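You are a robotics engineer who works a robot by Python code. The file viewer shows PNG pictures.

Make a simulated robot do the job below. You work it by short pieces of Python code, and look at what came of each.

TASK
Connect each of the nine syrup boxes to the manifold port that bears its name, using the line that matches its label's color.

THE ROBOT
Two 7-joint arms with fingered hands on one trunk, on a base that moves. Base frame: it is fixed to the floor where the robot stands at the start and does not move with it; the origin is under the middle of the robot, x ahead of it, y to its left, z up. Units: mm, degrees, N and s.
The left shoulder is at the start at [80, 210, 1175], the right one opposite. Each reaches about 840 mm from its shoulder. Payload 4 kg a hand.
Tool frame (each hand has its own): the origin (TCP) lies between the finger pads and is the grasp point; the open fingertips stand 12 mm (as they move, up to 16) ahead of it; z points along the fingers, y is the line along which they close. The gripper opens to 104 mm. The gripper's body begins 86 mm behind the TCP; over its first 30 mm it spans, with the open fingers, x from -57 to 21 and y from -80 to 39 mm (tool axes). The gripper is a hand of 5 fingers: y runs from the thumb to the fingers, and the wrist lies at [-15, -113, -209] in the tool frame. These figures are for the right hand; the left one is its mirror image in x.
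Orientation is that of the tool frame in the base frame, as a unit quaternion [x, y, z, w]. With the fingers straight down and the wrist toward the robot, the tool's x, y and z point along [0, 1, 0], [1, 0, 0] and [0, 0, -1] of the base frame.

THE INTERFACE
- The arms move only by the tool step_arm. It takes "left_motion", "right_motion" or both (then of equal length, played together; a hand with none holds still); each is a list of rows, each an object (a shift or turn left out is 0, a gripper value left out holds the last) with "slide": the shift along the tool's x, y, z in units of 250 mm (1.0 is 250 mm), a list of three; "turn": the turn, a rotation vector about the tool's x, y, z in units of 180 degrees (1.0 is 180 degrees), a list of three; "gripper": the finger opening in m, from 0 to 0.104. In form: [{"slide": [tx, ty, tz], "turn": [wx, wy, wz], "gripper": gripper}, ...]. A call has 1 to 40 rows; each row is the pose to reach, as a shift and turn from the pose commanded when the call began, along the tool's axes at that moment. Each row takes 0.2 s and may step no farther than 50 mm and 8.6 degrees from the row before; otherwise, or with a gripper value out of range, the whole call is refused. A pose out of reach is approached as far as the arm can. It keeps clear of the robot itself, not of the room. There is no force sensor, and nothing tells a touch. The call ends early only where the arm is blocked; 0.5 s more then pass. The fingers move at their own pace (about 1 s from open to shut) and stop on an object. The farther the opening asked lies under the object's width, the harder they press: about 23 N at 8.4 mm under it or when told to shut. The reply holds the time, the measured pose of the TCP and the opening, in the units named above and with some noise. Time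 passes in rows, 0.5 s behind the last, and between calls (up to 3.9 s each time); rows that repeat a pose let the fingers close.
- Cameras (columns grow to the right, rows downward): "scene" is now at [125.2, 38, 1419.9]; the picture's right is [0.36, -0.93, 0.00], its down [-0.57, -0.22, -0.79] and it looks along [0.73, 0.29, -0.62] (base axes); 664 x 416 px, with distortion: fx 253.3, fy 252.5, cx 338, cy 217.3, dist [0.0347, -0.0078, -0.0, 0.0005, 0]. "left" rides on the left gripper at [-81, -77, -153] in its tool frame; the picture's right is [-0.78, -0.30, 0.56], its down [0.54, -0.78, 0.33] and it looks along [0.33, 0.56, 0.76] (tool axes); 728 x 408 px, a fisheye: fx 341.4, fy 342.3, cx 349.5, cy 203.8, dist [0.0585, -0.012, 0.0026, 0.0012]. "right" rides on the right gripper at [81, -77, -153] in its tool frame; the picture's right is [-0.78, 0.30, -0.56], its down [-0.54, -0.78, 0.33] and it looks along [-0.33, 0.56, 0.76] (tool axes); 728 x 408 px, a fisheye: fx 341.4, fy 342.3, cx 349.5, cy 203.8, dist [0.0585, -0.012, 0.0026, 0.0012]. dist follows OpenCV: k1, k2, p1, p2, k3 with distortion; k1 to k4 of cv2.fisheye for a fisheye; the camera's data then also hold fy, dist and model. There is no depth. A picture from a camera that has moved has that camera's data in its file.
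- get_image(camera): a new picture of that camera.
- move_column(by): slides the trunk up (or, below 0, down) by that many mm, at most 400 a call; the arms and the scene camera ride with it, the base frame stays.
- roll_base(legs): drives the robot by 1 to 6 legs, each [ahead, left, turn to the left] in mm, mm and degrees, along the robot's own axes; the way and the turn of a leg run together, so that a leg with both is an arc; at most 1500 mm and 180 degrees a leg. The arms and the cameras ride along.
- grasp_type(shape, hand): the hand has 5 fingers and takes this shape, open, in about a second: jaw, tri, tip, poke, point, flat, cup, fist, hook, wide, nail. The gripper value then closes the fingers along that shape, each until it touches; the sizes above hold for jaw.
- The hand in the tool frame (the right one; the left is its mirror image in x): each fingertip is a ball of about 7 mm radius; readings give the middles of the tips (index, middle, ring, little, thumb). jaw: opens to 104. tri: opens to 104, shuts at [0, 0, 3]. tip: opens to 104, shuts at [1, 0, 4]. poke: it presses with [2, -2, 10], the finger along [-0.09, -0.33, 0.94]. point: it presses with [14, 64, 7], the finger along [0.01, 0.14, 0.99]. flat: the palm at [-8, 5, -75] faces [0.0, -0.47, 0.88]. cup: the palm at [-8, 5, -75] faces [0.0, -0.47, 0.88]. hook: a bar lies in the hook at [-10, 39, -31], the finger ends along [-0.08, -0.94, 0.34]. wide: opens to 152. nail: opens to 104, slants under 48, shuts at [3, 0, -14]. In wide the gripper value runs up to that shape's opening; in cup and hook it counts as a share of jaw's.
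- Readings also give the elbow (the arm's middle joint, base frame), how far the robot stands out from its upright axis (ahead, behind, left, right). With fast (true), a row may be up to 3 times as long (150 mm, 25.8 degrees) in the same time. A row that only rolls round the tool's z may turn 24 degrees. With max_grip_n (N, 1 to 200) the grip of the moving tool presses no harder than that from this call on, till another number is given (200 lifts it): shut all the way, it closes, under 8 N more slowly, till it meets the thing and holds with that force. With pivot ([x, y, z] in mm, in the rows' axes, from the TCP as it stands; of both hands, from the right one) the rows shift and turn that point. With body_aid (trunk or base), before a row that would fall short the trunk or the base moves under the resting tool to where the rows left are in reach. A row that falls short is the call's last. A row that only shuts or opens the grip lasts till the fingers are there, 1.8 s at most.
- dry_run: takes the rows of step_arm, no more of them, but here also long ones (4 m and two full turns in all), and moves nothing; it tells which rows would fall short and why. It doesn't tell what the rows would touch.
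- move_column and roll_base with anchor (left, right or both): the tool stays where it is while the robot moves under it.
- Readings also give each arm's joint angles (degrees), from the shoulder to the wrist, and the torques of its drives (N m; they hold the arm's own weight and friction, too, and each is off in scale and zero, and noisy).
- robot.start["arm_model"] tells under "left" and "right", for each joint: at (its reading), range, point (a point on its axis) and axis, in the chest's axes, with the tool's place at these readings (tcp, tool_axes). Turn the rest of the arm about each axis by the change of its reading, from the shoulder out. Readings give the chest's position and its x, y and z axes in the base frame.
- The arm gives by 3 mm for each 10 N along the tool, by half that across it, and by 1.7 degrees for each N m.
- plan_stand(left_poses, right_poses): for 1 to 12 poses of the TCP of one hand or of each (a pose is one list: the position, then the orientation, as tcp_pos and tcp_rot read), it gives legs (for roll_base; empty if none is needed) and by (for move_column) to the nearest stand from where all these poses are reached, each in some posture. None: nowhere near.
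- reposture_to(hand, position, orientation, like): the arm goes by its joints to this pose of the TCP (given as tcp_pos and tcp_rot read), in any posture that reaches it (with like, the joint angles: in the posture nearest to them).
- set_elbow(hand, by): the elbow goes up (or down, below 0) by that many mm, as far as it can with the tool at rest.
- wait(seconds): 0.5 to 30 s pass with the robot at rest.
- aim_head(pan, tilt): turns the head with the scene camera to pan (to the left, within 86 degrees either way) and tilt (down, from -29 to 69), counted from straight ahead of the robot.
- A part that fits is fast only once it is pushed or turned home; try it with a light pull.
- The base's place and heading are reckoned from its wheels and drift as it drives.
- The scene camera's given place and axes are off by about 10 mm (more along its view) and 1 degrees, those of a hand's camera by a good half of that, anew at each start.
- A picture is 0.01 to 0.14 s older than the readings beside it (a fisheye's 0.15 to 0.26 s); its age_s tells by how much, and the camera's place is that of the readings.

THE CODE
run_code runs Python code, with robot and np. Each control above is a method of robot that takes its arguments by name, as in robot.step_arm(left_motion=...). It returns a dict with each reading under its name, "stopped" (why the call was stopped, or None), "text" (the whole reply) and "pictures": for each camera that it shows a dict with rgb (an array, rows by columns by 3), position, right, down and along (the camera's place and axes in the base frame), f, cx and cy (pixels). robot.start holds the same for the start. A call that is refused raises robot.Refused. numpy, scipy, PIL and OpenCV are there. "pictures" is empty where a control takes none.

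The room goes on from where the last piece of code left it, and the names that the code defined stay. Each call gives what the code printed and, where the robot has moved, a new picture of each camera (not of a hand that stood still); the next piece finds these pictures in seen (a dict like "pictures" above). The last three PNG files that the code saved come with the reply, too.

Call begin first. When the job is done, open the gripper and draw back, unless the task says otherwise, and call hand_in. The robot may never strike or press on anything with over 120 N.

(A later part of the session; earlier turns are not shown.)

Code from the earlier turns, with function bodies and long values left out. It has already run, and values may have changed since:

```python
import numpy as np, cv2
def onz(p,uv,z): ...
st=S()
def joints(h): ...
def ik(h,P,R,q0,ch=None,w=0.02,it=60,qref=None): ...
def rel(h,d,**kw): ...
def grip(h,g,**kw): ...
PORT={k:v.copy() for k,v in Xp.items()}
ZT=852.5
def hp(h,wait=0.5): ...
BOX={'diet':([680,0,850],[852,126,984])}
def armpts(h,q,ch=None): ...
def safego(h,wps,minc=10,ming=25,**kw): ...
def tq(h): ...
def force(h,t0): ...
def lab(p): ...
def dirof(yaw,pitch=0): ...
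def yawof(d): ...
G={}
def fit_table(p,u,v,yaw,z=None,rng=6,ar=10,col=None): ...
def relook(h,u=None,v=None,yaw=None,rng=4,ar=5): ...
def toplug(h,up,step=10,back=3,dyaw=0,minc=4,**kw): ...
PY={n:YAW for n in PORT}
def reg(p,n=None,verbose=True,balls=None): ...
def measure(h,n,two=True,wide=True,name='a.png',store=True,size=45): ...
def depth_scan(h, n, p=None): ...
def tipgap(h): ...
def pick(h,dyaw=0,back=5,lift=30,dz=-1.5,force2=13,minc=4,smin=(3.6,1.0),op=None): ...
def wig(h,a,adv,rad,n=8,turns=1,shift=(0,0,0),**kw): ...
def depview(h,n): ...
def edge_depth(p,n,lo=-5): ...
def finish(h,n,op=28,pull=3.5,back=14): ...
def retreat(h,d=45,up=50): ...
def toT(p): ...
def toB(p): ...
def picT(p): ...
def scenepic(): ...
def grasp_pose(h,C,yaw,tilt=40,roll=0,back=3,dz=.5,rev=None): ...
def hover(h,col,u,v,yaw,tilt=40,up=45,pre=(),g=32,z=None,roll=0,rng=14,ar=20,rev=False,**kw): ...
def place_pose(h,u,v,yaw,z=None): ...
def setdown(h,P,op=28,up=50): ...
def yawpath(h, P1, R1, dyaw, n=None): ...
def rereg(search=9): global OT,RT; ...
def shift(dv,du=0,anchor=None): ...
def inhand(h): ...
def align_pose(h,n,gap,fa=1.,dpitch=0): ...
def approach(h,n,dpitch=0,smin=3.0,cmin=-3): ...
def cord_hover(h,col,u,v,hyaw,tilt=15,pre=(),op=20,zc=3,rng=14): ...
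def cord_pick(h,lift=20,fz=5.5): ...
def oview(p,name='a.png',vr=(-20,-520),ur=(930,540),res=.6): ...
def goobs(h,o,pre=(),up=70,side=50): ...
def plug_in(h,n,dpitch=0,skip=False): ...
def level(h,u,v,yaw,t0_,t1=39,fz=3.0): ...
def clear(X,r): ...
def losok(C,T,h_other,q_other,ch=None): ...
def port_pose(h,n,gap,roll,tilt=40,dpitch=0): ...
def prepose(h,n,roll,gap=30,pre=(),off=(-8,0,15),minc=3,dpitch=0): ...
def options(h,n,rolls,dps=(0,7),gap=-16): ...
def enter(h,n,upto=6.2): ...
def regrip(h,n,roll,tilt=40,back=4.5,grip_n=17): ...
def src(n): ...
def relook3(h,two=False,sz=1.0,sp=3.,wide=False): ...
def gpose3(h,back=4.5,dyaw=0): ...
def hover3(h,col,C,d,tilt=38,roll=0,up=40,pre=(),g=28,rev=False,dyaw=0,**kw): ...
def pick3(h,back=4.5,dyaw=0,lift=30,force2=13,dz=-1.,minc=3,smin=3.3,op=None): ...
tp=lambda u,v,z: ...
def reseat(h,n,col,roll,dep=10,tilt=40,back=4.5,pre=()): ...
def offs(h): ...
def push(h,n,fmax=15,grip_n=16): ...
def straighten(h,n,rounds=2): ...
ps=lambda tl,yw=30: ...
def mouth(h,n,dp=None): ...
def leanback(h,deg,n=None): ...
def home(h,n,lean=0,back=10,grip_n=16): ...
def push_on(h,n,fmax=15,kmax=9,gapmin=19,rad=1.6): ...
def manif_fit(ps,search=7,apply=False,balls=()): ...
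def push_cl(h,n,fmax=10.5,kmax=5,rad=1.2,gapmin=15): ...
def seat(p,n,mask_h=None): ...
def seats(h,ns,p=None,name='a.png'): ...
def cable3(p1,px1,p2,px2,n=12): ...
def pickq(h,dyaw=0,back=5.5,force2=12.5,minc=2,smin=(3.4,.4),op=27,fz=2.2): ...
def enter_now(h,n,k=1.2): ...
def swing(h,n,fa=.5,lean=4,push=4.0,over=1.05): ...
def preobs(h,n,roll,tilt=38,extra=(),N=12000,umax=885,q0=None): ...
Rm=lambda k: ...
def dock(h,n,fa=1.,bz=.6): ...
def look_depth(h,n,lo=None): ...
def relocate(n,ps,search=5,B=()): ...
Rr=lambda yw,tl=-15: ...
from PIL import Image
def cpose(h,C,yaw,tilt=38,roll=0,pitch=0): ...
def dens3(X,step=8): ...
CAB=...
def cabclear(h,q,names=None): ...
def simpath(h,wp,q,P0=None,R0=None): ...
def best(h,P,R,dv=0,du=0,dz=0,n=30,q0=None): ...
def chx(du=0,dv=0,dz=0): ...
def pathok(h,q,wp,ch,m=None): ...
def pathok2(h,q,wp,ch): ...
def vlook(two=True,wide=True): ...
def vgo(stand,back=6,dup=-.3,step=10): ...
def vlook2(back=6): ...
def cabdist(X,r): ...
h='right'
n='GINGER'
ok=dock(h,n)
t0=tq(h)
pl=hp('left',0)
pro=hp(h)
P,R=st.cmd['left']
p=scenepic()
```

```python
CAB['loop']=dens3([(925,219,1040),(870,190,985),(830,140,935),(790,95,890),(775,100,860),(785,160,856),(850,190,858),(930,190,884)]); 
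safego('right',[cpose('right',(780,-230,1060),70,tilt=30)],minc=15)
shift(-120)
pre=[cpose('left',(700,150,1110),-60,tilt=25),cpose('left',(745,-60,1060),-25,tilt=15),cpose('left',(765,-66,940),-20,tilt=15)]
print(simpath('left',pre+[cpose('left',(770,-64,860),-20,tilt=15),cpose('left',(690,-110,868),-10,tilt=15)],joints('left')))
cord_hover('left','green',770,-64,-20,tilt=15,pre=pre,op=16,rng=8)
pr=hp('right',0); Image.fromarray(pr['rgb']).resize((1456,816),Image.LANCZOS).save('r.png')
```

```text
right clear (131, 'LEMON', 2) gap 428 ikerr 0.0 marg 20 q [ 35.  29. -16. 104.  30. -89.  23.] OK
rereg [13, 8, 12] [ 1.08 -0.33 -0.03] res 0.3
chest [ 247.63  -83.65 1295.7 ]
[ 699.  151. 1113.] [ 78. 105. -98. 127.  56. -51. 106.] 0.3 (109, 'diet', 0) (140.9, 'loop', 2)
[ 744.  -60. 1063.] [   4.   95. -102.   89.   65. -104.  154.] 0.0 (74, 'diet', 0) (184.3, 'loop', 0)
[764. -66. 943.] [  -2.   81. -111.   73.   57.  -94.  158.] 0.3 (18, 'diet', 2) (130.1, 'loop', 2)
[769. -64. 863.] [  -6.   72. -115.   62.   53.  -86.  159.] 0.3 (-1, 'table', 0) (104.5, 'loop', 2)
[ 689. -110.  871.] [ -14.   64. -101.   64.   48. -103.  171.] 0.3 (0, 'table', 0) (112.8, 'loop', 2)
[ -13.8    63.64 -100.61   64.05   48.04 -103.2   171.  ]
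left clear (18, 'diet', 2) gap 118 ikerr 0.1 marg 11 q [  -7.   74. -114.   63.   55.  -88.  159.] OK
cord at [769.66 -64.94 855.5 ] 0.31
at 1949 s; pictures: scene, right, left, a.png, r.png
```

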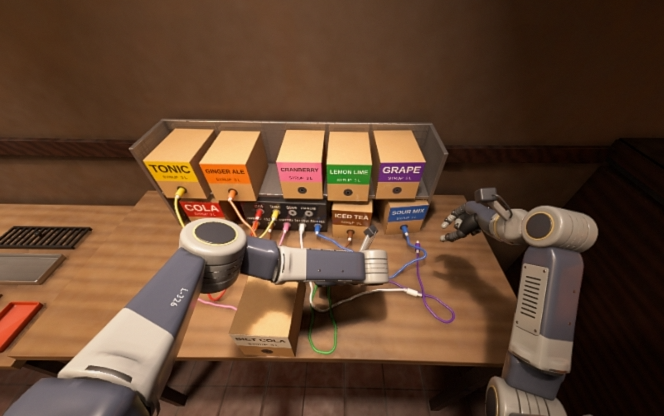

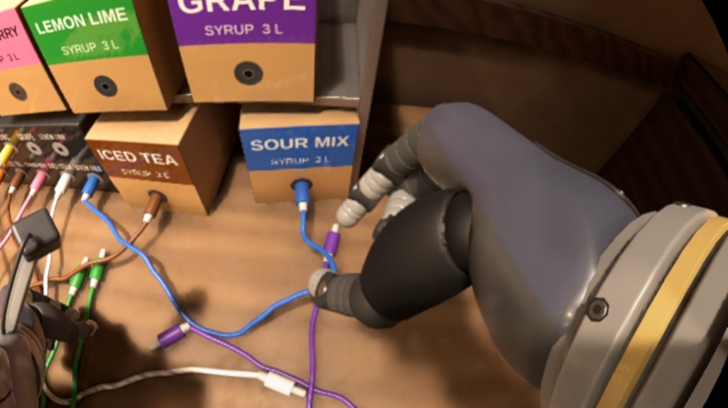

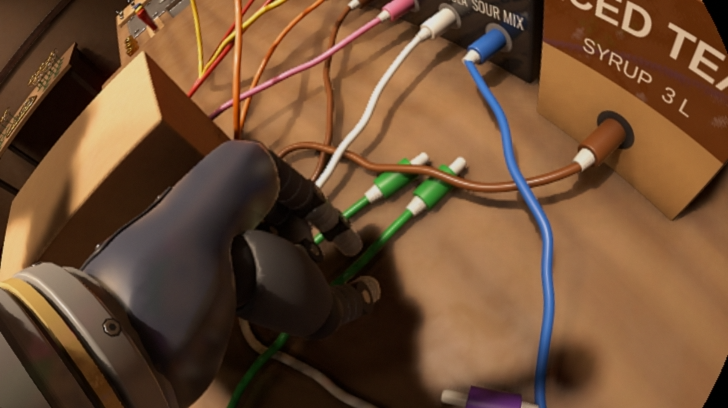

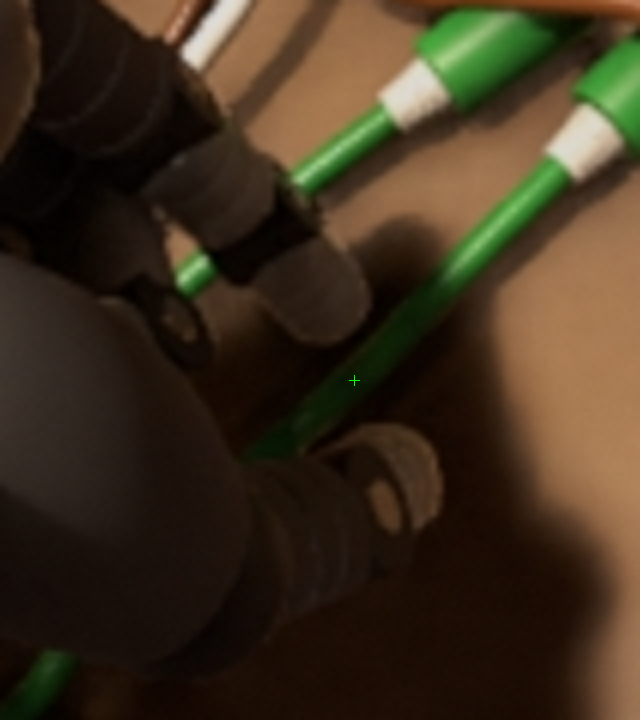

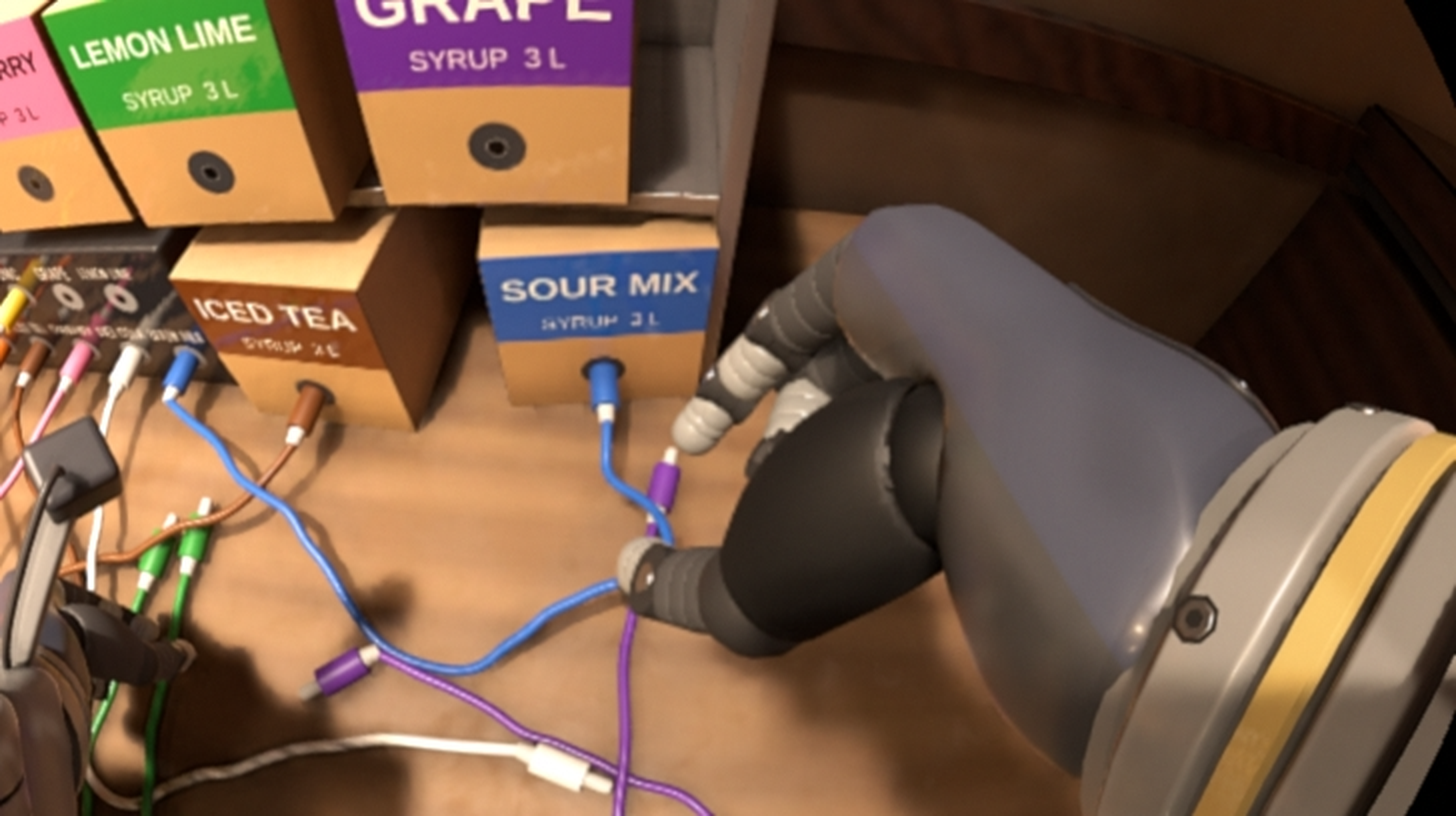

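```python
h='left'
cord_pick(h,lift=6)
if tipgap(h)>14.5:
    wp=[cpose(h,(735,-72,868),-20,tilt=15),cpose(h,(715,-95,872),-20,tilt=15)]
    safego(h,wp,minc=3,step=8,astep=4); print(round(tipgap(h),1))
```

```text
[ 1.36  0.19 -5.84] [768.63 -60.45 862.7 ]
gap 17.8
gap 15.4
left clear (5, 'table', 0) gap 126 ikerr 0.0 marg 7 q [  -8.   68. -109.   70.   48.  -96.  165.] OK
15.6
at 1956 s; pictures: scene, left
```

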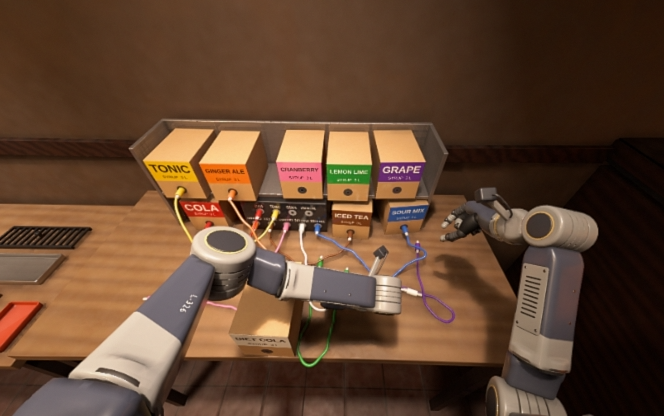

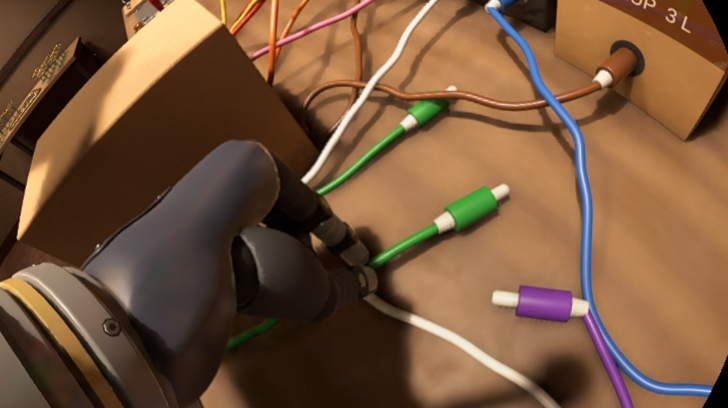

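```python
safego(h,[cpose(h,(695,-92,866),-18,tilt=15)],minc=1,step=8,astep=4)
grip(h,18); grip(h,18); rel(h,[0,0,50],step=12)
P,R=st.cmd[h]; safego(h,[cpose(h,(790,-50,950),-20,tilt=30)],minc=8,g=27)
pl=hp(h); Image.fromarray(pl['rgb']).resize((1456,816),Image.LANCZOS).save('l.png')
```

```text
left clear (5, 'table', 0) gap 126 ikerr 0.0 marg 3 q [  -8.   67. -108.   72.   48.  -99.  169.] OK
left clear (-1, 'diet', 4) gap 137 ikerr 0.0 marg 3 q [   5.   77. -111.   82.   40.  -94.  169.] OK
NOT MOVED
at 1961 s; pictures: scene, left, l.png
```

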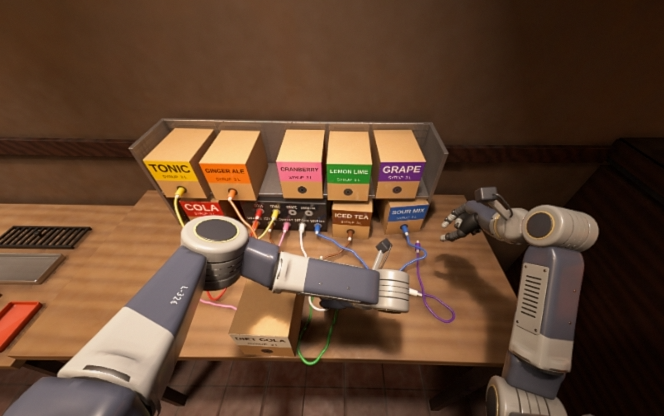

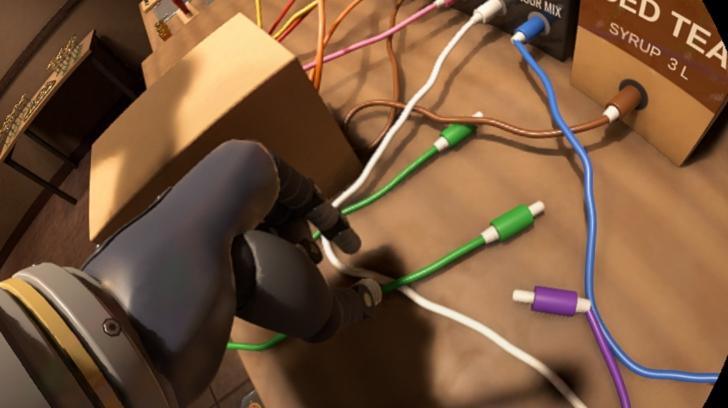

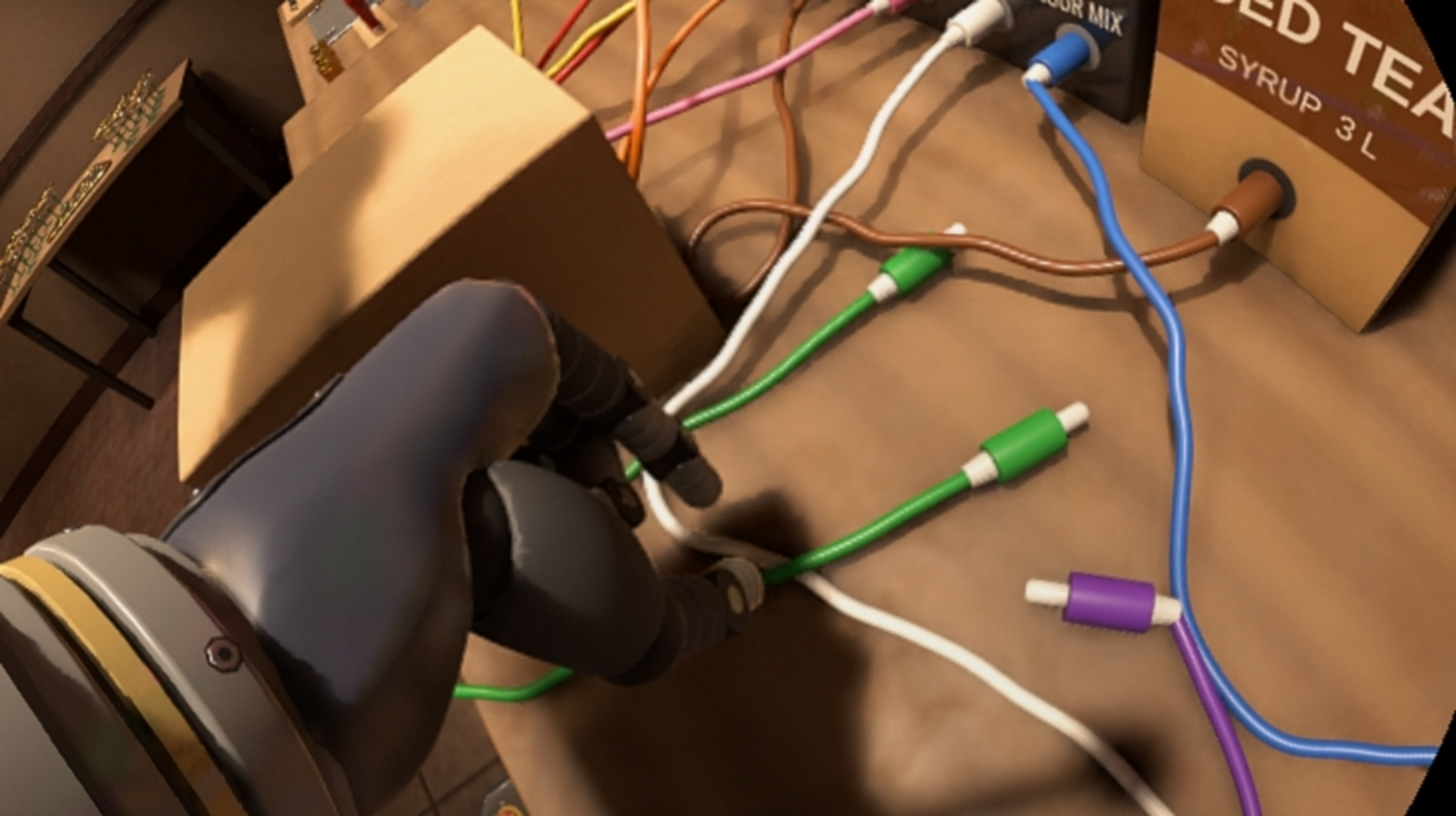

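```python
print(np.array([onz(pl,np.array(x)/2,z) for x,z in (((1080,268),866),((985,245),869),((930,240),871),((880,238),867),((830,218),862),((760,205),858))]).round())
print('white',np.array([onz(pl,np.array(x)/2,z) for x,z in (((860,165),868),((820,215),866),((770,290),862),((720,360),858),((670,408),858))]).round())
for u,v,y in ((828,-38,-7),(795,-122,-15)): print(fit_table(pl,u,v,y,None,14,20,'green'))
for C,y in (((821,-37,860),-7),((821,-37,860),0),((806,-45,860),-7),((800,-60,860),-15)):
    for tilt in (30,36):
        P,R=cpose(h,C,y,tilt=tilt); q,e=ik(h,P,R,joints(h)); X,r=armpts(h,q); BOXc=np.linalg.norm(np.maximum(np.maximum(np.array(BOX['diet'][0])-X,X-np.array(BOX['diet'][1])),0),axis=1)-r
        print(C,y,tilt,q.round(),round(e,1),BOXc.min().round(),BOXc.argmin())
print('box corners',onz(pl,(585/2,115/2),983.5),onz(pl,(478/2,27/2),983.5),onz(pl,(730/2,335/2),ZT))
```

```text
[[863. -96. 866.]
 [846. -61. 869.]
 [833. -42. 871.]
 [823. -22. 867.]
 [821.   8. 862.]
 [809.  47. 858.]]
white [[850.  16. 868.]
 [818.  10. 866.]
 [776.  -0. 862.]
 [739.  -7. 858.]
 [710.  -9. 858.]]
(array([825.75, -38.56, 860.5 ]), np.float64(-6.620597054886764), (np.float64(4.127066543619849), np.float32(1.0052994)))
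(array([ 791.36, -124.09,  860.5 ]), np.float64(-17.057478816583902), (np.float64(4.944571793750745), np.float32(1.4255263)))
(821, -37, 860) -7 30 [  -4.   64. -106.   56.   36.  -88.  171.] 0.3 -3.0 4
(821, -37, 860) -7 36 [ -1.  56. -96.  58.  17. -91. 171.] 0.3 -3.0 4
(821, -37, 860) 0 30 [ -7.  61. -98.  49.  33. -92. 171.] 0.4 6.0 4
(821, -37, 860) 0 36 [ -7.  53. -86.  51.  14. -95. 171.] 0.3 6.0 4
(806, -45, 860) -7 30 [  -4.   62. -102.   58.   32.  -92.  171.] 0.3 5.0 4
(806, -45, 860) -7 36 [ -2.  53. -93.  60.  14. -94. 171.] 0.3 3.0 3
(800, -60, 860) -15 30 [  -3.   65. -109.   63.   34.  -88.  171.] 0.3 10.0 4
(800, -60, 860) -15 36 [   0.   56. -101.   65.   16.  -90.  171.] 0.3 9.0 4
box corners [747.22   2.06 983.5 ] [756.27 122.86 983.5 ] [751.21   3.23 852.5 ]
at 1961 s; pictures: none, as the robot has not moved
```

```python
BOX['diet']=([567,2,850],[753,138,984])
def dietc(h,q):
    X,r=armpts(h,q); c=np.linalg.norm(np.maximum(np.maximum(np.array(BOX['diet'][0])-X,X-np.array(BOX['diet'][1])),0),axis=1)-r; return round(c.min()),int(c.argmin())
for C,y in (((805,-36,860),-7),((805,-36,860),3),((782,-60,862),-7),((782,-60,862),0),((797,-60,860),-10)):
    for tilt,roll in ((15,0),(25,0),(25,8),(36,0)):
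        P,R=cpose(h,C,y,tilt=tilt,roll=roll); q,e=ik(h,P,R,joints(h)); print(C,y,tilt,roll,q.round(),round(e,1),dietc(h,q))
```

```text
(805, -36, 860) -7 15 0 [  -6.   68. -106.   50.   51.  -90.  157.] 0.0 (-3, 4)
(805, -36, 860) -7 25 0 [  -4.   67. -109.   57.   44.  -89.  169.] 0.0 (-4, 4)
(805, -36, 860) -7 25 8 [ -11.   66. -111.   50.   44.  -93.  168.] 0.0 (3, 4)
(805, -36, 860) -7 36 0 [  0.  53. -94.  62.  14. -94. 171.] 0.3 (-5, 4)
(805, -36, 860) 3 15 0 [ -11.   68. -102.   41.   55.  -93.  160.] 0.1 (7, 4)
(805, -36, 860) 3 25 0 [  -9.   65. -102.   48.   44.  -94.  171.] 0.3 (8, 4)
(805, -36, 860) 3 25 8 [ -17.   65. -107.   38.   49.  -96.  169.] 0.2 (15, 4)
(805, -36, 860) 3 36 0 [ -8.  49. -79.  53.   8. -99. 171.] 0.3 (1, 3)
(782, -60, 862) -7 15 0 [  -9.   68. -105.   52.   52.  -93.  160.] 0.0 (21, 4)
(782, -60, 862) -7 25 0 [  -7.   65. -106.   59.   41.  -93.  171.] 0.3 (15, 3)
(782, -60, 862) -7 25 8 [ -14.   66. -110.   51.   45.  -96.  170.] 0.0 (21, 2)
(782, -60, 862) -7 36 0 [ -4.  50. -89.  63.  10. -98. 171.] 0.3 (12, 3)
(782, -60, 862) 0 15 0 [ -12.   68. -102.   46.   54.  -95.  163.] 0.0 (19, 2)
(782, -60, 862) 0 25 0 [-10.  62. -97.  53.  37. -98. 171.] 0.4 (16, 2)
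(782, -60, 862) 0 25 8 [ -18.   65. -106.   43.   47.  -98.  171.] 0.3 (19, 2)
(782, -60, 862) 0 36 0 [  -9.   47.  -78.   56.    5. -102.  171.] 0.3 (13, 2)
(797, -60, 860) -10 15 0 [  -9.   68. -106.   50.   51.  -90.  157.] 0.0 (18, 4)
(797, -60, 860) -10 25 0 [  -7.   67. -109.   57.   43.  -89.  169.] 0.0 (16, 4)
(797, -60, 860) -10 25 8 [ -14.   66. -111.   50.   44.  -93.  167.] 0.0 (23, 4)
(797, -60, 860) -10 36 0 [ -3.  53. -95.  62.  14. -94. 171.] 0.3 (13, 3)
at 1961 s; pictures: none, as the robot has not moved
```

```python
h='left'
im=hover(h,'green',825.7,-38.6,0,tilt=20,up=32,g=20,pre=[cpose(h,(780,-80,930),-8,tilt=18)],rng=4,minc=4); g=G[h]
if g['s'][0]>3.4:
    dy=3-g['yaw']
    toplug(h,12,back=21,dyaw=dy,minc=3); im2=relook(h); t0=tq(h); toplug(h,0,step=4,back=21,dyaw=dy,minc=3); print(force(h,t0))
    grip(h,0,max_grip_n=6); print(round(tipgap(h),1))
    if tipgap(h)>15:
        P,R=st.cmd[h]; safego(h,[(P+[-22,-4,1.5],R),(P+[-26,-24,1],R)],minc=-2,step=6); print(round(tipgap(h),1),force(h,t0))
        grip(h,24); grip(h,27); rel(h,[0,0,30],step=10)
```

```text
left clear (22, 'diet', 4) gap 111 ikerr 0.0 marg 5 q [ -12.   71. -102.   43.   52.  -93.  161.] OK
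plug [827.19 -38.4  860.5 ] -5.0 score [3.91 1.  ] tool-cmd [ 1.39 -0.66  0.84] [ 1.13 -1.12  0.21]
plug [826.91 -38.41 860.5 ] -6.9 score [4.45 1.1 ] tool-cmd [ 0.24 -1.27 -3.08] [ 1.03 -0.14 -2.45]
[-0.18  0.1  -0.68]
16.8
left clear (3, 'diet', 3) gap 108 ikerr 0.0 marg 3 q [ -11.   66. -102.   49.   50.  -96.  169.] OK
11.5 [-0.4   0.18 -1.7 ]
at 1971 s; pictures: scene, left
```

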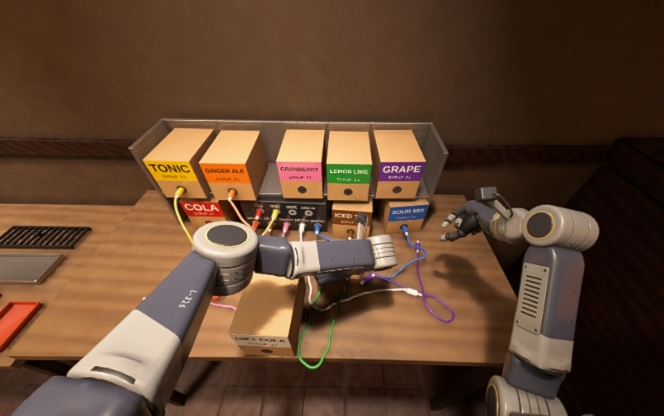

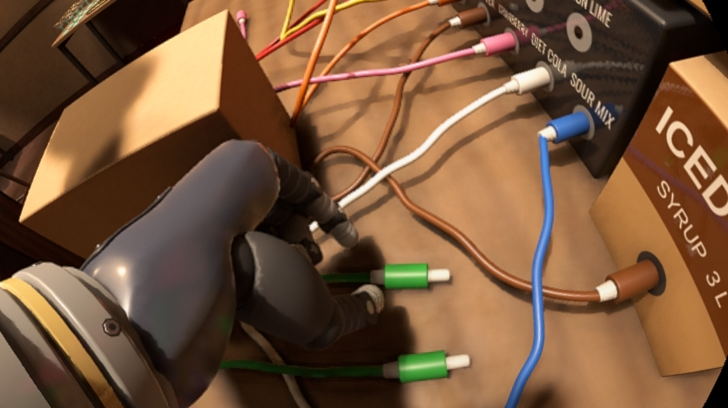

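```python
pl=hp(h); c0=onz(pl,(406,275),860.5); c1=onz(pl,(448,275),860.5); print(c0,yawof(c1-c0))
C,y,s_=fit_table(pl,c0[0],c0[1],yawof(c1-c0),None,6,12,'green'); print(C,y,s_); G1=(C,y)
for tilt in (32,36,40):
    P,R=cpose(h,C-dirof(y)*6,y,tilt=tilt); q,e=ik(h,P,R,joints(h)); print(tilt,q.round(),round(e,1),dietc(h,q))
    P,R=cpose(h,C-dirof(y)*6,y+10,tilt=tilt); q,e=ik(h,P,R,joints(h)); print(tilt,q.round(),round(e,1),dietc(h,q))
n='mLEMON'
for roll in (-25,-35,-45,-55):
    P,R=cpose(h,PORT[n]-dirof(PY[n])*20,PY[n],tilt=38,roll=roll); q,e=ik(h,P,R,joints(h)); X,r=armpts(h,q); print(roll,q.round(),round(e,1),clear(X[2:],r[2:]),cabclear(h,q))
out=preobs(h,n,-42,tilt=38,N=15000)
```

```text
[802.11 -64.74 860.5 ] -23.883190055610473
[803.15 -65.96 860.5 ] -22.72253539803559 (np.float64(4.985784739620132), np.float32(1.3901843))
32 [   1.   65. -114.   69.   29.  -84.  171.] 0.3 (4, 4)
32 [  -3.   60. -103.   62.   26.  -91.  171.] 0.3 (15, 4)
36 [   4.   60. -109.   71.   18.  -86.  171.] 0.3 (3, 4)
36 [ -1.  55. -98.  64.  15. -93. 171.] 0.3 (15, 4)
40 [   6.   54. -105.   71.    8.  -86.  171.] 0.3 (2, 4)
40 [ -0.  50. -93.  64.   5. -93. 171.] 0.3 (14, 3)
-25 [ 11.  74. -98.  53.  47. -65. 163.] 0.3 (17.443448015696617, 'manif', 0) (46.9, 'yellow', 2)
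-35 [ 17.  73. -95.  55.  50. -59. 160.] 0.0 (17.194627632523748, 'manif', 0) (40.3, 'yellow', 3)
-45 [ 21.  70. -91.  56.  56. -54. 156.] 0.3 (17.412886245001232, 'manif', 0) (30.5, 'yellow', 3)
-55 [ 25.  67. -87.  56.  63. -49. 149.] 0.0 (17.537206876811638, 'manif', 0) (23.2, 'yellow', 3)
20 [ 25.  69. -93.  66.  49. -59. 162.] 0.1 (50.12313827395347, 'diet', 3)
-16 [ 19.  70. -90.  55.  53. -56. 156.] 0.0 (24.007176953525203, 'manif', 0)
306 P [824. -51. 942.] cam [ 876. -189. 1049.] q [ -3.  40.  -4.  44.  59. -77.  59.] 40 table 54
318 P [827. -68. 934.] cam [ 873. -185. 1065.] q [ -2.  39.  -9.  54.  47. -78.  77.] 38 table 73
323 P [852. -37. 946.] cam [ 870. -170. 1068.] q [ -5.  36.  -8.  56.  48. -66.  81.] 49 table 36
at 1972 s; pictures: scene
```

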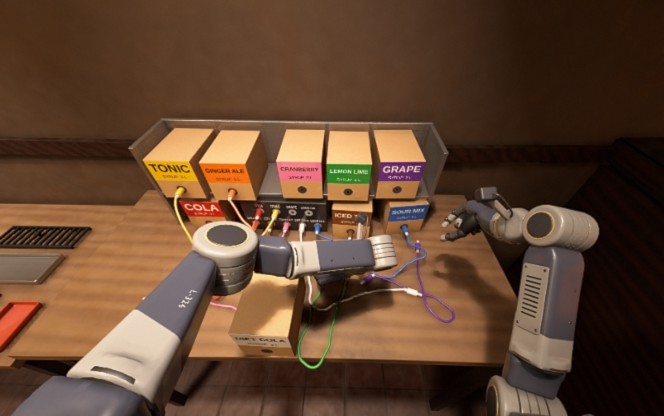

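```python
o=out[1]; Po,Ro=o[1]+[0,-22,5],o[2]
safego('right',[(Po+[20,-210,30],Ro)],minc=20,g=0)
hover(h,'green',G1[0][0],G1[0][1],G1[1]+6,tilt=36,up=28,g=27,rng=4,minc=4); g=G[h]
ok=pickq(h,dyaw=6,back=6.5,force2=11.5); print(ok)
if ok:
    P,R=st.cmd[h]; P1,R1=port_pose(h,n,15,-42,tilt=38)
    wp=[(P+[8,0,30],R),cpose(h,(870,-35,930),-12,roll=-25),(P1,R1)]
    ok=safego(h,wp,minc=3,step=20,astep=7); print(offs(h))
    if ok: safego('right',[(Po,Ro)],minc=20,step=45); measure(h,n)
```

```text
right clear (38, 'panelR', 13) gap 105 ikerr 0.0 marg 18 q [ 22.  52.  -4.  39.  46. -96.  55.] OK
left clear (20, 'diet', 3) gap 131 ikerr 0.3 marg 1 q [  -0.   60. -102.   70.   20.  -94.  171.] OK
plug [802.47 -67.02 860.5 ] -21.9 score [4.59 1.43] tool-cmd [-1.08  0.54 -0.53] [-1.61  1.13 -0.23]
plug [801.9  -65.54 860.5 ] -22.0 score [5.   1.44] tool-cmd [-2.24  1.7   0.63] [-2.29  1.08 -0.46]
plug [803.46 -67.55 860.5 ] -22.4 score [4.7  1.45] tool-cmd [ 1.07 -0.78  2.28] [-0.23 -0.15  2.1 ]
F [-1.31 -1.34 -2.88] tips above axis -0.8 back 4.7 Ct [-4.29  0.01  5.57]
gaps 25.6 {'out': -0.3, 'back': 3.6, 'skew': -4.3, 'gap': 25.4, 'mid': np.float64(-55.6)}
True
left clear (-6, 'diet', 9) gap 149 ikerr 0.3 marg 13 q [ 15.  55. -58.  59.  30. -75. 147.] OK
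NOT MOVED
{'out': -0.3, 'back': 3.6, 'skew': -4.3, 'gap': 25.4, 'mid': np.float64(-55.6)}
at 1985 s; pictures: scene, right, left
```

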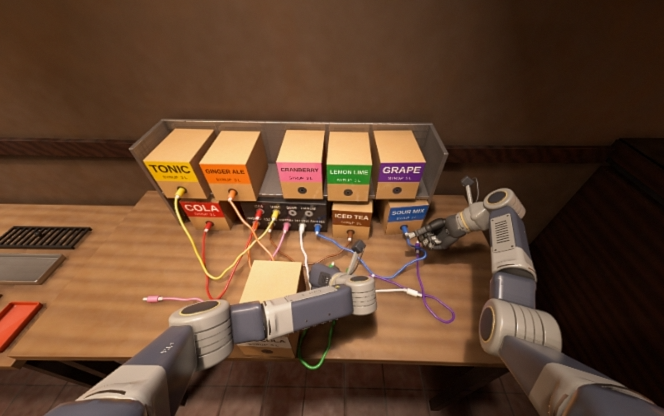

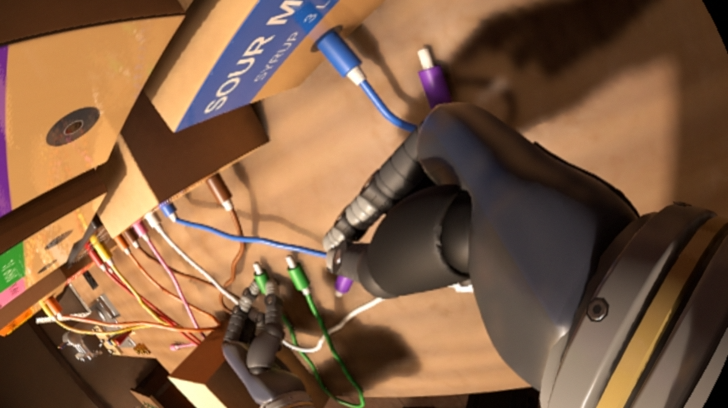

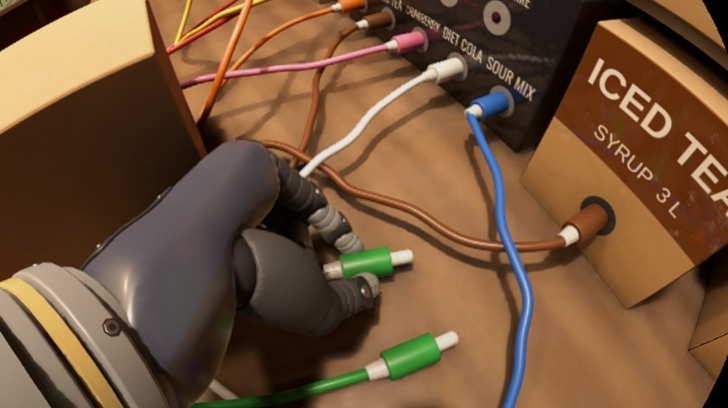

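```python
P,R=st.cmd[h]
wp=[(P+[12,-2,30],R),cpose(h,(865,-55,930),-10,roll=-6),cpose(h,(900,-25,942),-6,roll=-28),(P1,R1)]
ok=safego(h,wp,minc=3,step=22,astep=7); print(offs(h))
if ok: safego('right',[(Po,Ro)],minc=15,step=45); measure(h,n)
```

```text
left clear (12, 'diet', 4) gap 149 ikerr 0.3 marg 13 q [ 15.  54. -57.  59.  29. -75. 147.] OK
{'out': -0.3, 'back': 3.6, 'skew': -4.3, 'gap': 25.4, 'mid': np.float64(-55.6)}
right clear (34, 'panelR', 13) gap 88 ikerr 0.0 marg 20 q [ -1.  38.  -6.  55.  45. -81.  75.] OK
 reg left 6 seen [ 1.1 -0.3  1.   0.2 -0.   0. ]; reg right 4 seen [-0.4 -1.5  0.8  0.1  0.1  0. ];
tip-port [-12.69   0.48   3.72] yaw/pitch 4.8 6.2 score [4.98, 4.62] Ct [-4.   -1.46  6.46] dt [-0.88 -0.11  0.47] w 10.7
at 1990 s; pictures: scene, right, left, a.png
```

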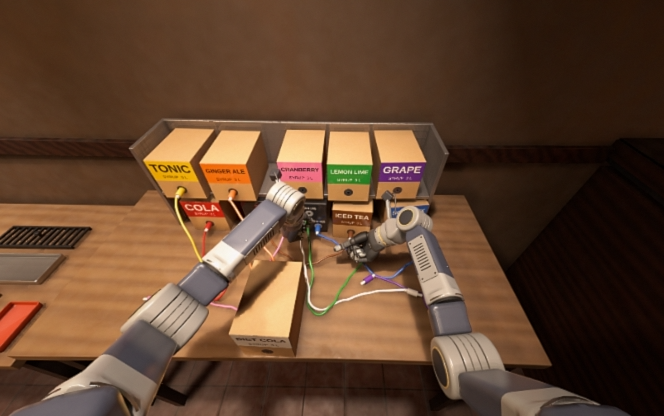

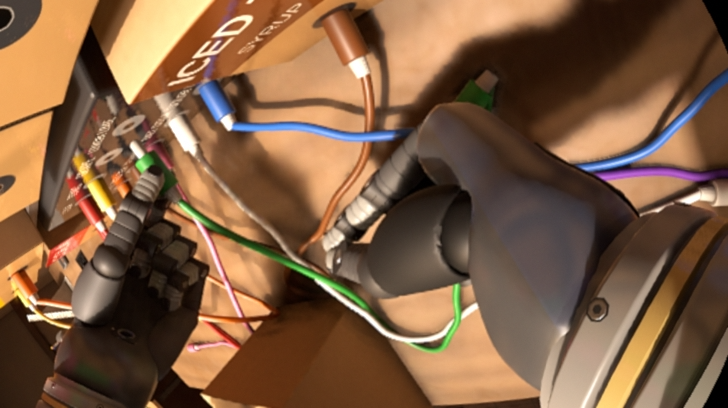

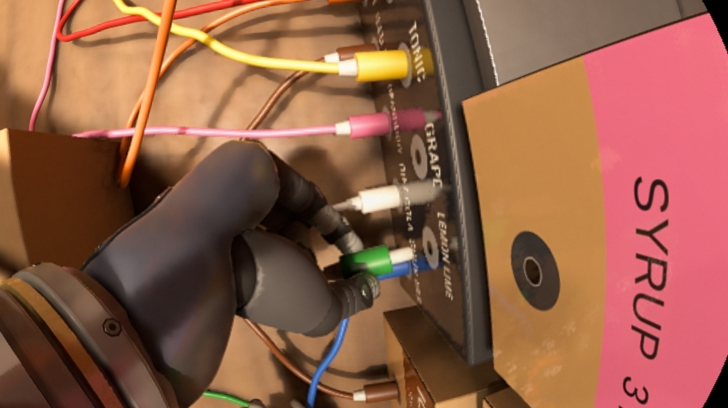

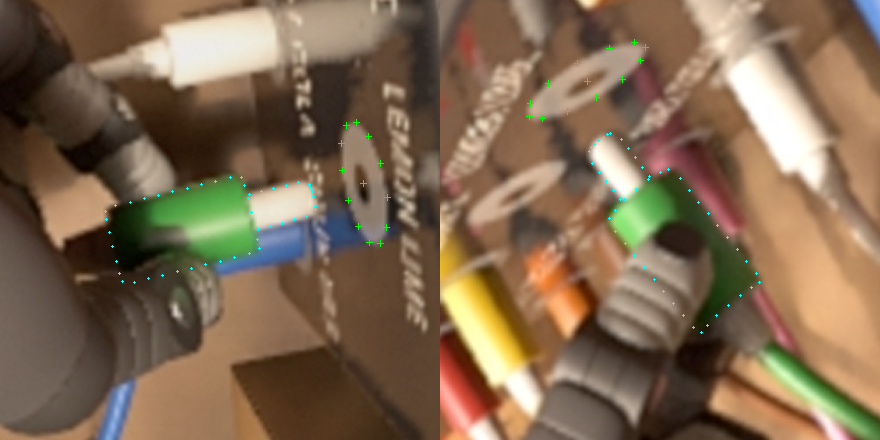

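```python
ok=dock(h,n); print(ok)
if ok: print(home(h,n,grip_n=13))
```

```text
turn share 0.0 final clearance (10.765913622910489, 'CRAN', 6) 93
 reg left 4 seen [-0.1 -0.3  0.9  0.1  0.  -0. ]; reg right 5 seen [ 0.8  0.3 -0.6  0.1  0.1  0.1];
tip-port [-7.73 -0.93 -0.91] yaw/pitch 4.8 6.3 score [5.09, 4.31] Ct [-3.97 -1.32  6.7 ] dt [-0.88 -0.12  0.47] w 10.7
 reg left 4 seen [-0.4 -1.   0.6 -0.   0.  -0.1]; reg right 4 seen [ 0.2  0.7 -0.4  0.1  0.2  0.2];
tip-port [-3.89  0.03  0.81] yaw/pitch 4.8 6.3 score [4.82, 4.14] Ct [-3.88 -1.27  6.77] dt [-0.88 -0.11  0.47] w 10.7
enter [ 2.15 -0.1   0.05]
enter2 [ 4.89 -0.03  0.4 ]
 reg left 4 seen [ 0.6 -0.8  1.   0.   0.1 -0. ]; reg right 5 seen [-0.4  1.3  0.3  0.   0.1  0.1];
tip-port [ 2.77 -0.17  0.97] yaw/pitch 5.6 7.5 score [4.78, 3.97] Ct [-2.99 -0.89  6.42] dt [-0.89 -0.12  0.44] w 8.8
swing clearance (29.06396714360823, 'CRAN', 6)
swung [ 4.18  0.96 -0.11] (3.5, 41.6, 3.6)
 reg left 4 seen [-0.5 -0.5  0.3  0.   0.1 -0.1]; reg right 4 seen [-0.8  1.6  0.1  0.1  0.2  0.2];
tip-port [ 3.71 -0.27  0.76] yaw/pitch 1.4 1.4 score [4.86, 4.32] Ct [-2.45 -1.01  7.22] dt [-0.8  -0.11  0.59] w 8.6
{'out': 2.3, 'back': 3.6, 'skew': -6.3, 'gap': 26.0, 'mid': np.float64(-58.8)}
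True
[2.73 1.42 0.96] (6.3, 41.9, 5.8)
clearance (13.463661772620519, 'CRAN', 6)
0 [ 7.1 -0.2  0.9] (7.3, 40.3, 7.1) 24.6 0.0
1 [11.5 -0.   0.4] (8.8, 37.0, 8.8) 23.7 -0.8
2 [7.7 0.3 0.2] (11.6, 35.0, 11.0) 25.7 -0.2
3 [10.9 -0.   1.1] (12.8, 19.2, 13.3) 24.2 -0.9
pull [-5.48  2.19  2.61] depth (13.0, 21.0, 9.9)
free depth (12.5, 25.7, 0.2)
True
at 2021 s; pictures: scene, left, a.png
```

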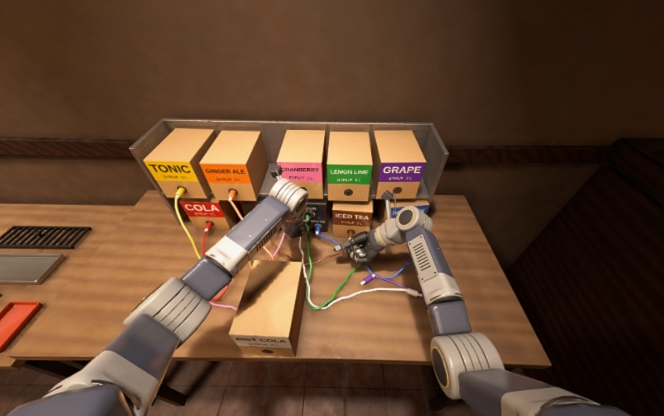

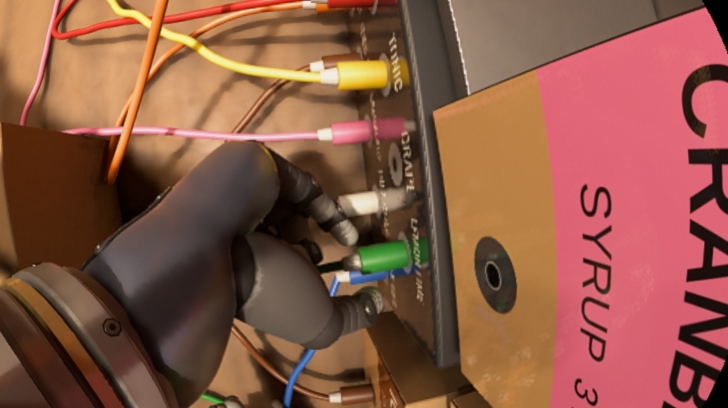

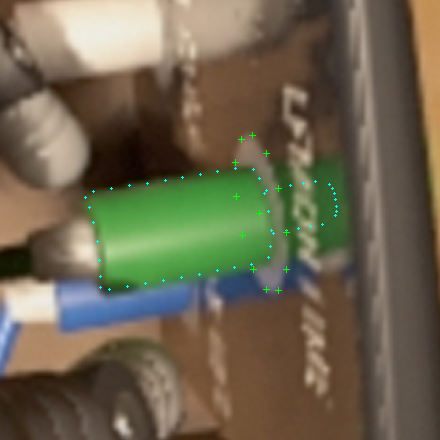

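```python
P,R=st.cmd[h]
safego(h,[(P-R[:,2]*25,R),(P-R[:,2]*45+[-25,0,45],R),cpose(h,(830,120,1120),-30,tilt=38,roll=-25)],minc=5,step=16)
P,R=st.cmd['right']; safego('right',[(P+[-10,-20,60],R),cpose('right',(800,-200,985),30,tilt=32)],minc=15,g=27)
pr=hp('right'); oview(pr,'a.png',vr=(60,-440),ur=(960,600),res=.45)
```

```text
left clear (33, 'manif', 1) gap 100 ikerr 0.0 marg 21 q [ 46.  60. -56.  99.  41. -94. 109.] OK
right clear (55, 'GRAPE', 13) gap 211 ikerr 0.0 marg 24 q [  2.  22. -32.  97. -26. -87.  96.] OK
at 2028 s; pictures: scene, right, left, a.png
```

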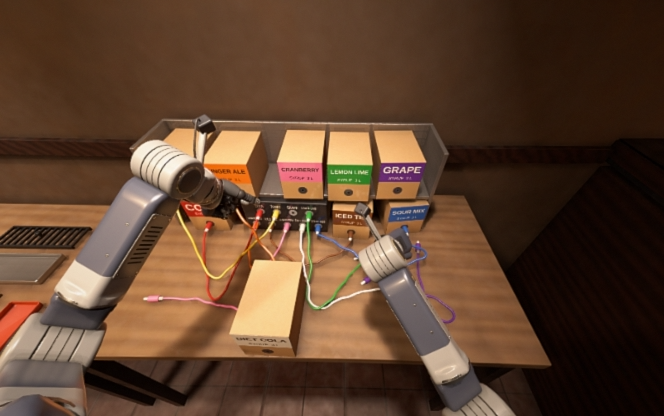

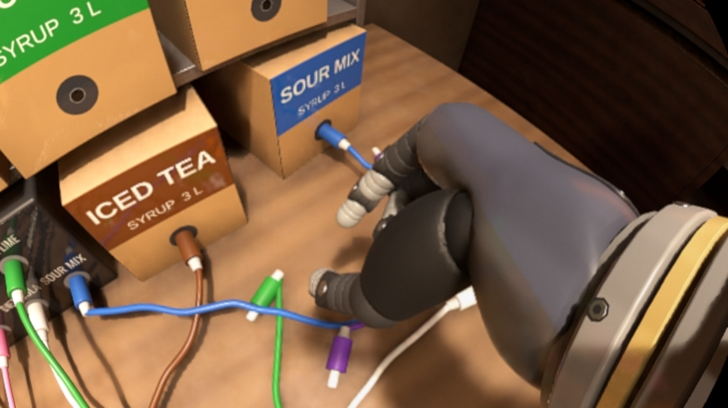

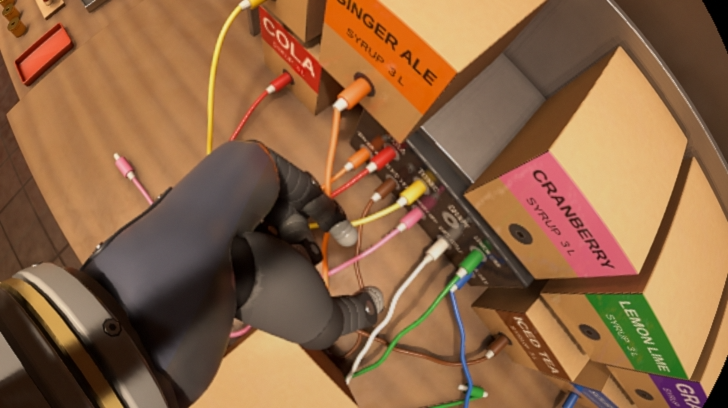

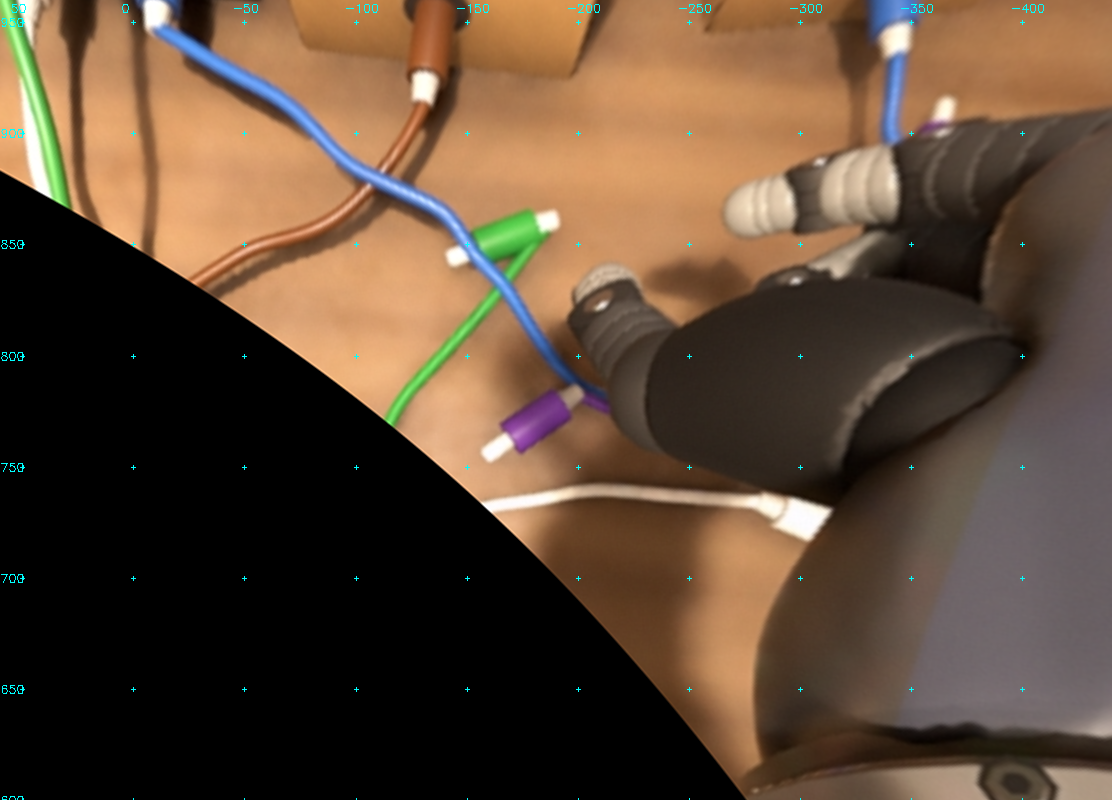

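```python
CAB['green']=dens3([(965,0,944),(925,4,944),(860,3,915),(780,-5,880),(700,-20,858)])
safego('right',[cpose('right',(790,-340,1030),70,tilt=30)],minc=15)
pre=[cpose('left',(780,-40,1090),-35,tilt=25),cpose('left',(780,-122,980),-40,tilt=15)]
cord_hover('left','green',785,-122,-40,tilt=15,pre=pre,op=18,rng=10)
```

```text
right clear (112, 'icedR', 0) gap 237 ikerr 0.0 marg 32 q [ 35.  26. -19. 101.  28. -83.  23.] OK
left clear (19, 'table', 0) gap 85 ikerr 0.0 marg 3 q [ -6.  56. -84.  63.  18. -89. 130.] OK
cord at [ 784.04 -123.15  855.5 ] 0.62
at 2034 s; pictures: scene, right, left, a.png
```

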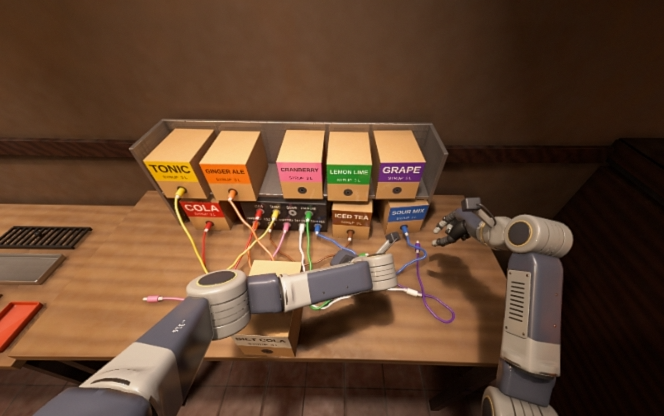

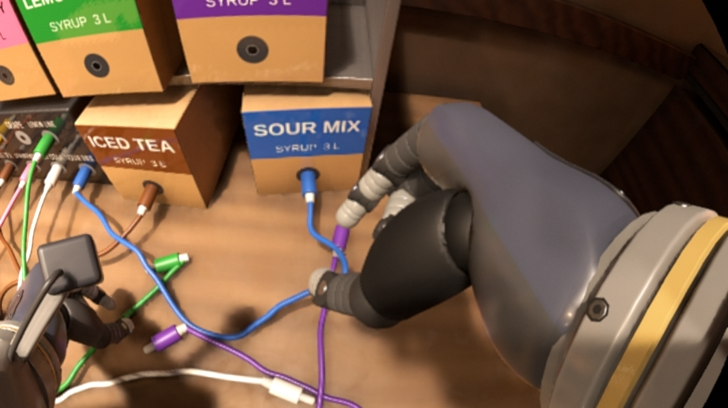

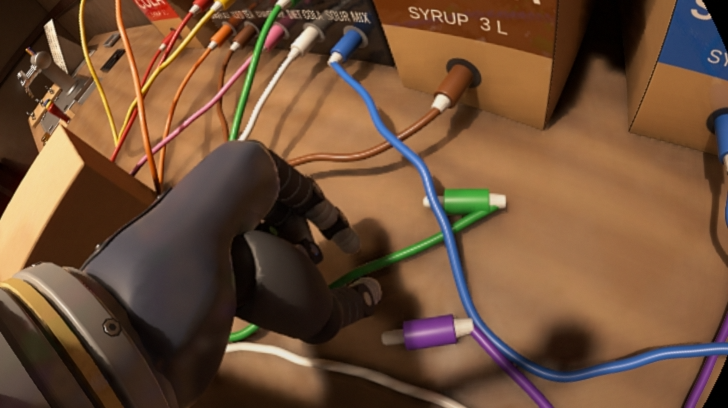

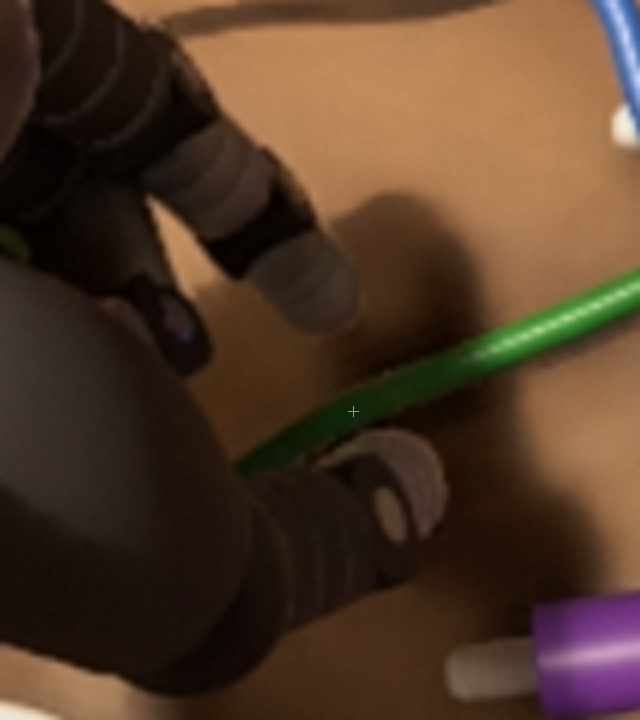

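```python
h='left'
cord_pick(h,lift=6)
if tipgap(h)>14.5:
    wp=[cpose(h,(735,-95,868),-32,tilt=15),cpose(h,(700,-85,872),-22,tilt=15),cpose(h,(665,-85,867),-18,tilt=15)]
    safego(h,wp,minc=3,step=8,astep=4); print(round(tipgap(h),1))
```

```text
[ 0.54  0.5  -4.96] [ 780.4  -123.83  862.6 ]
gap 18.2
gap 18.2
left clear (4, 'table', 0) gap 99 ikerr 0.0 marg 2 q [  -3.   44.  -84.   79.   14. -113.  154.] OK
18.2
at 2043 s; pictures: scene, left
```

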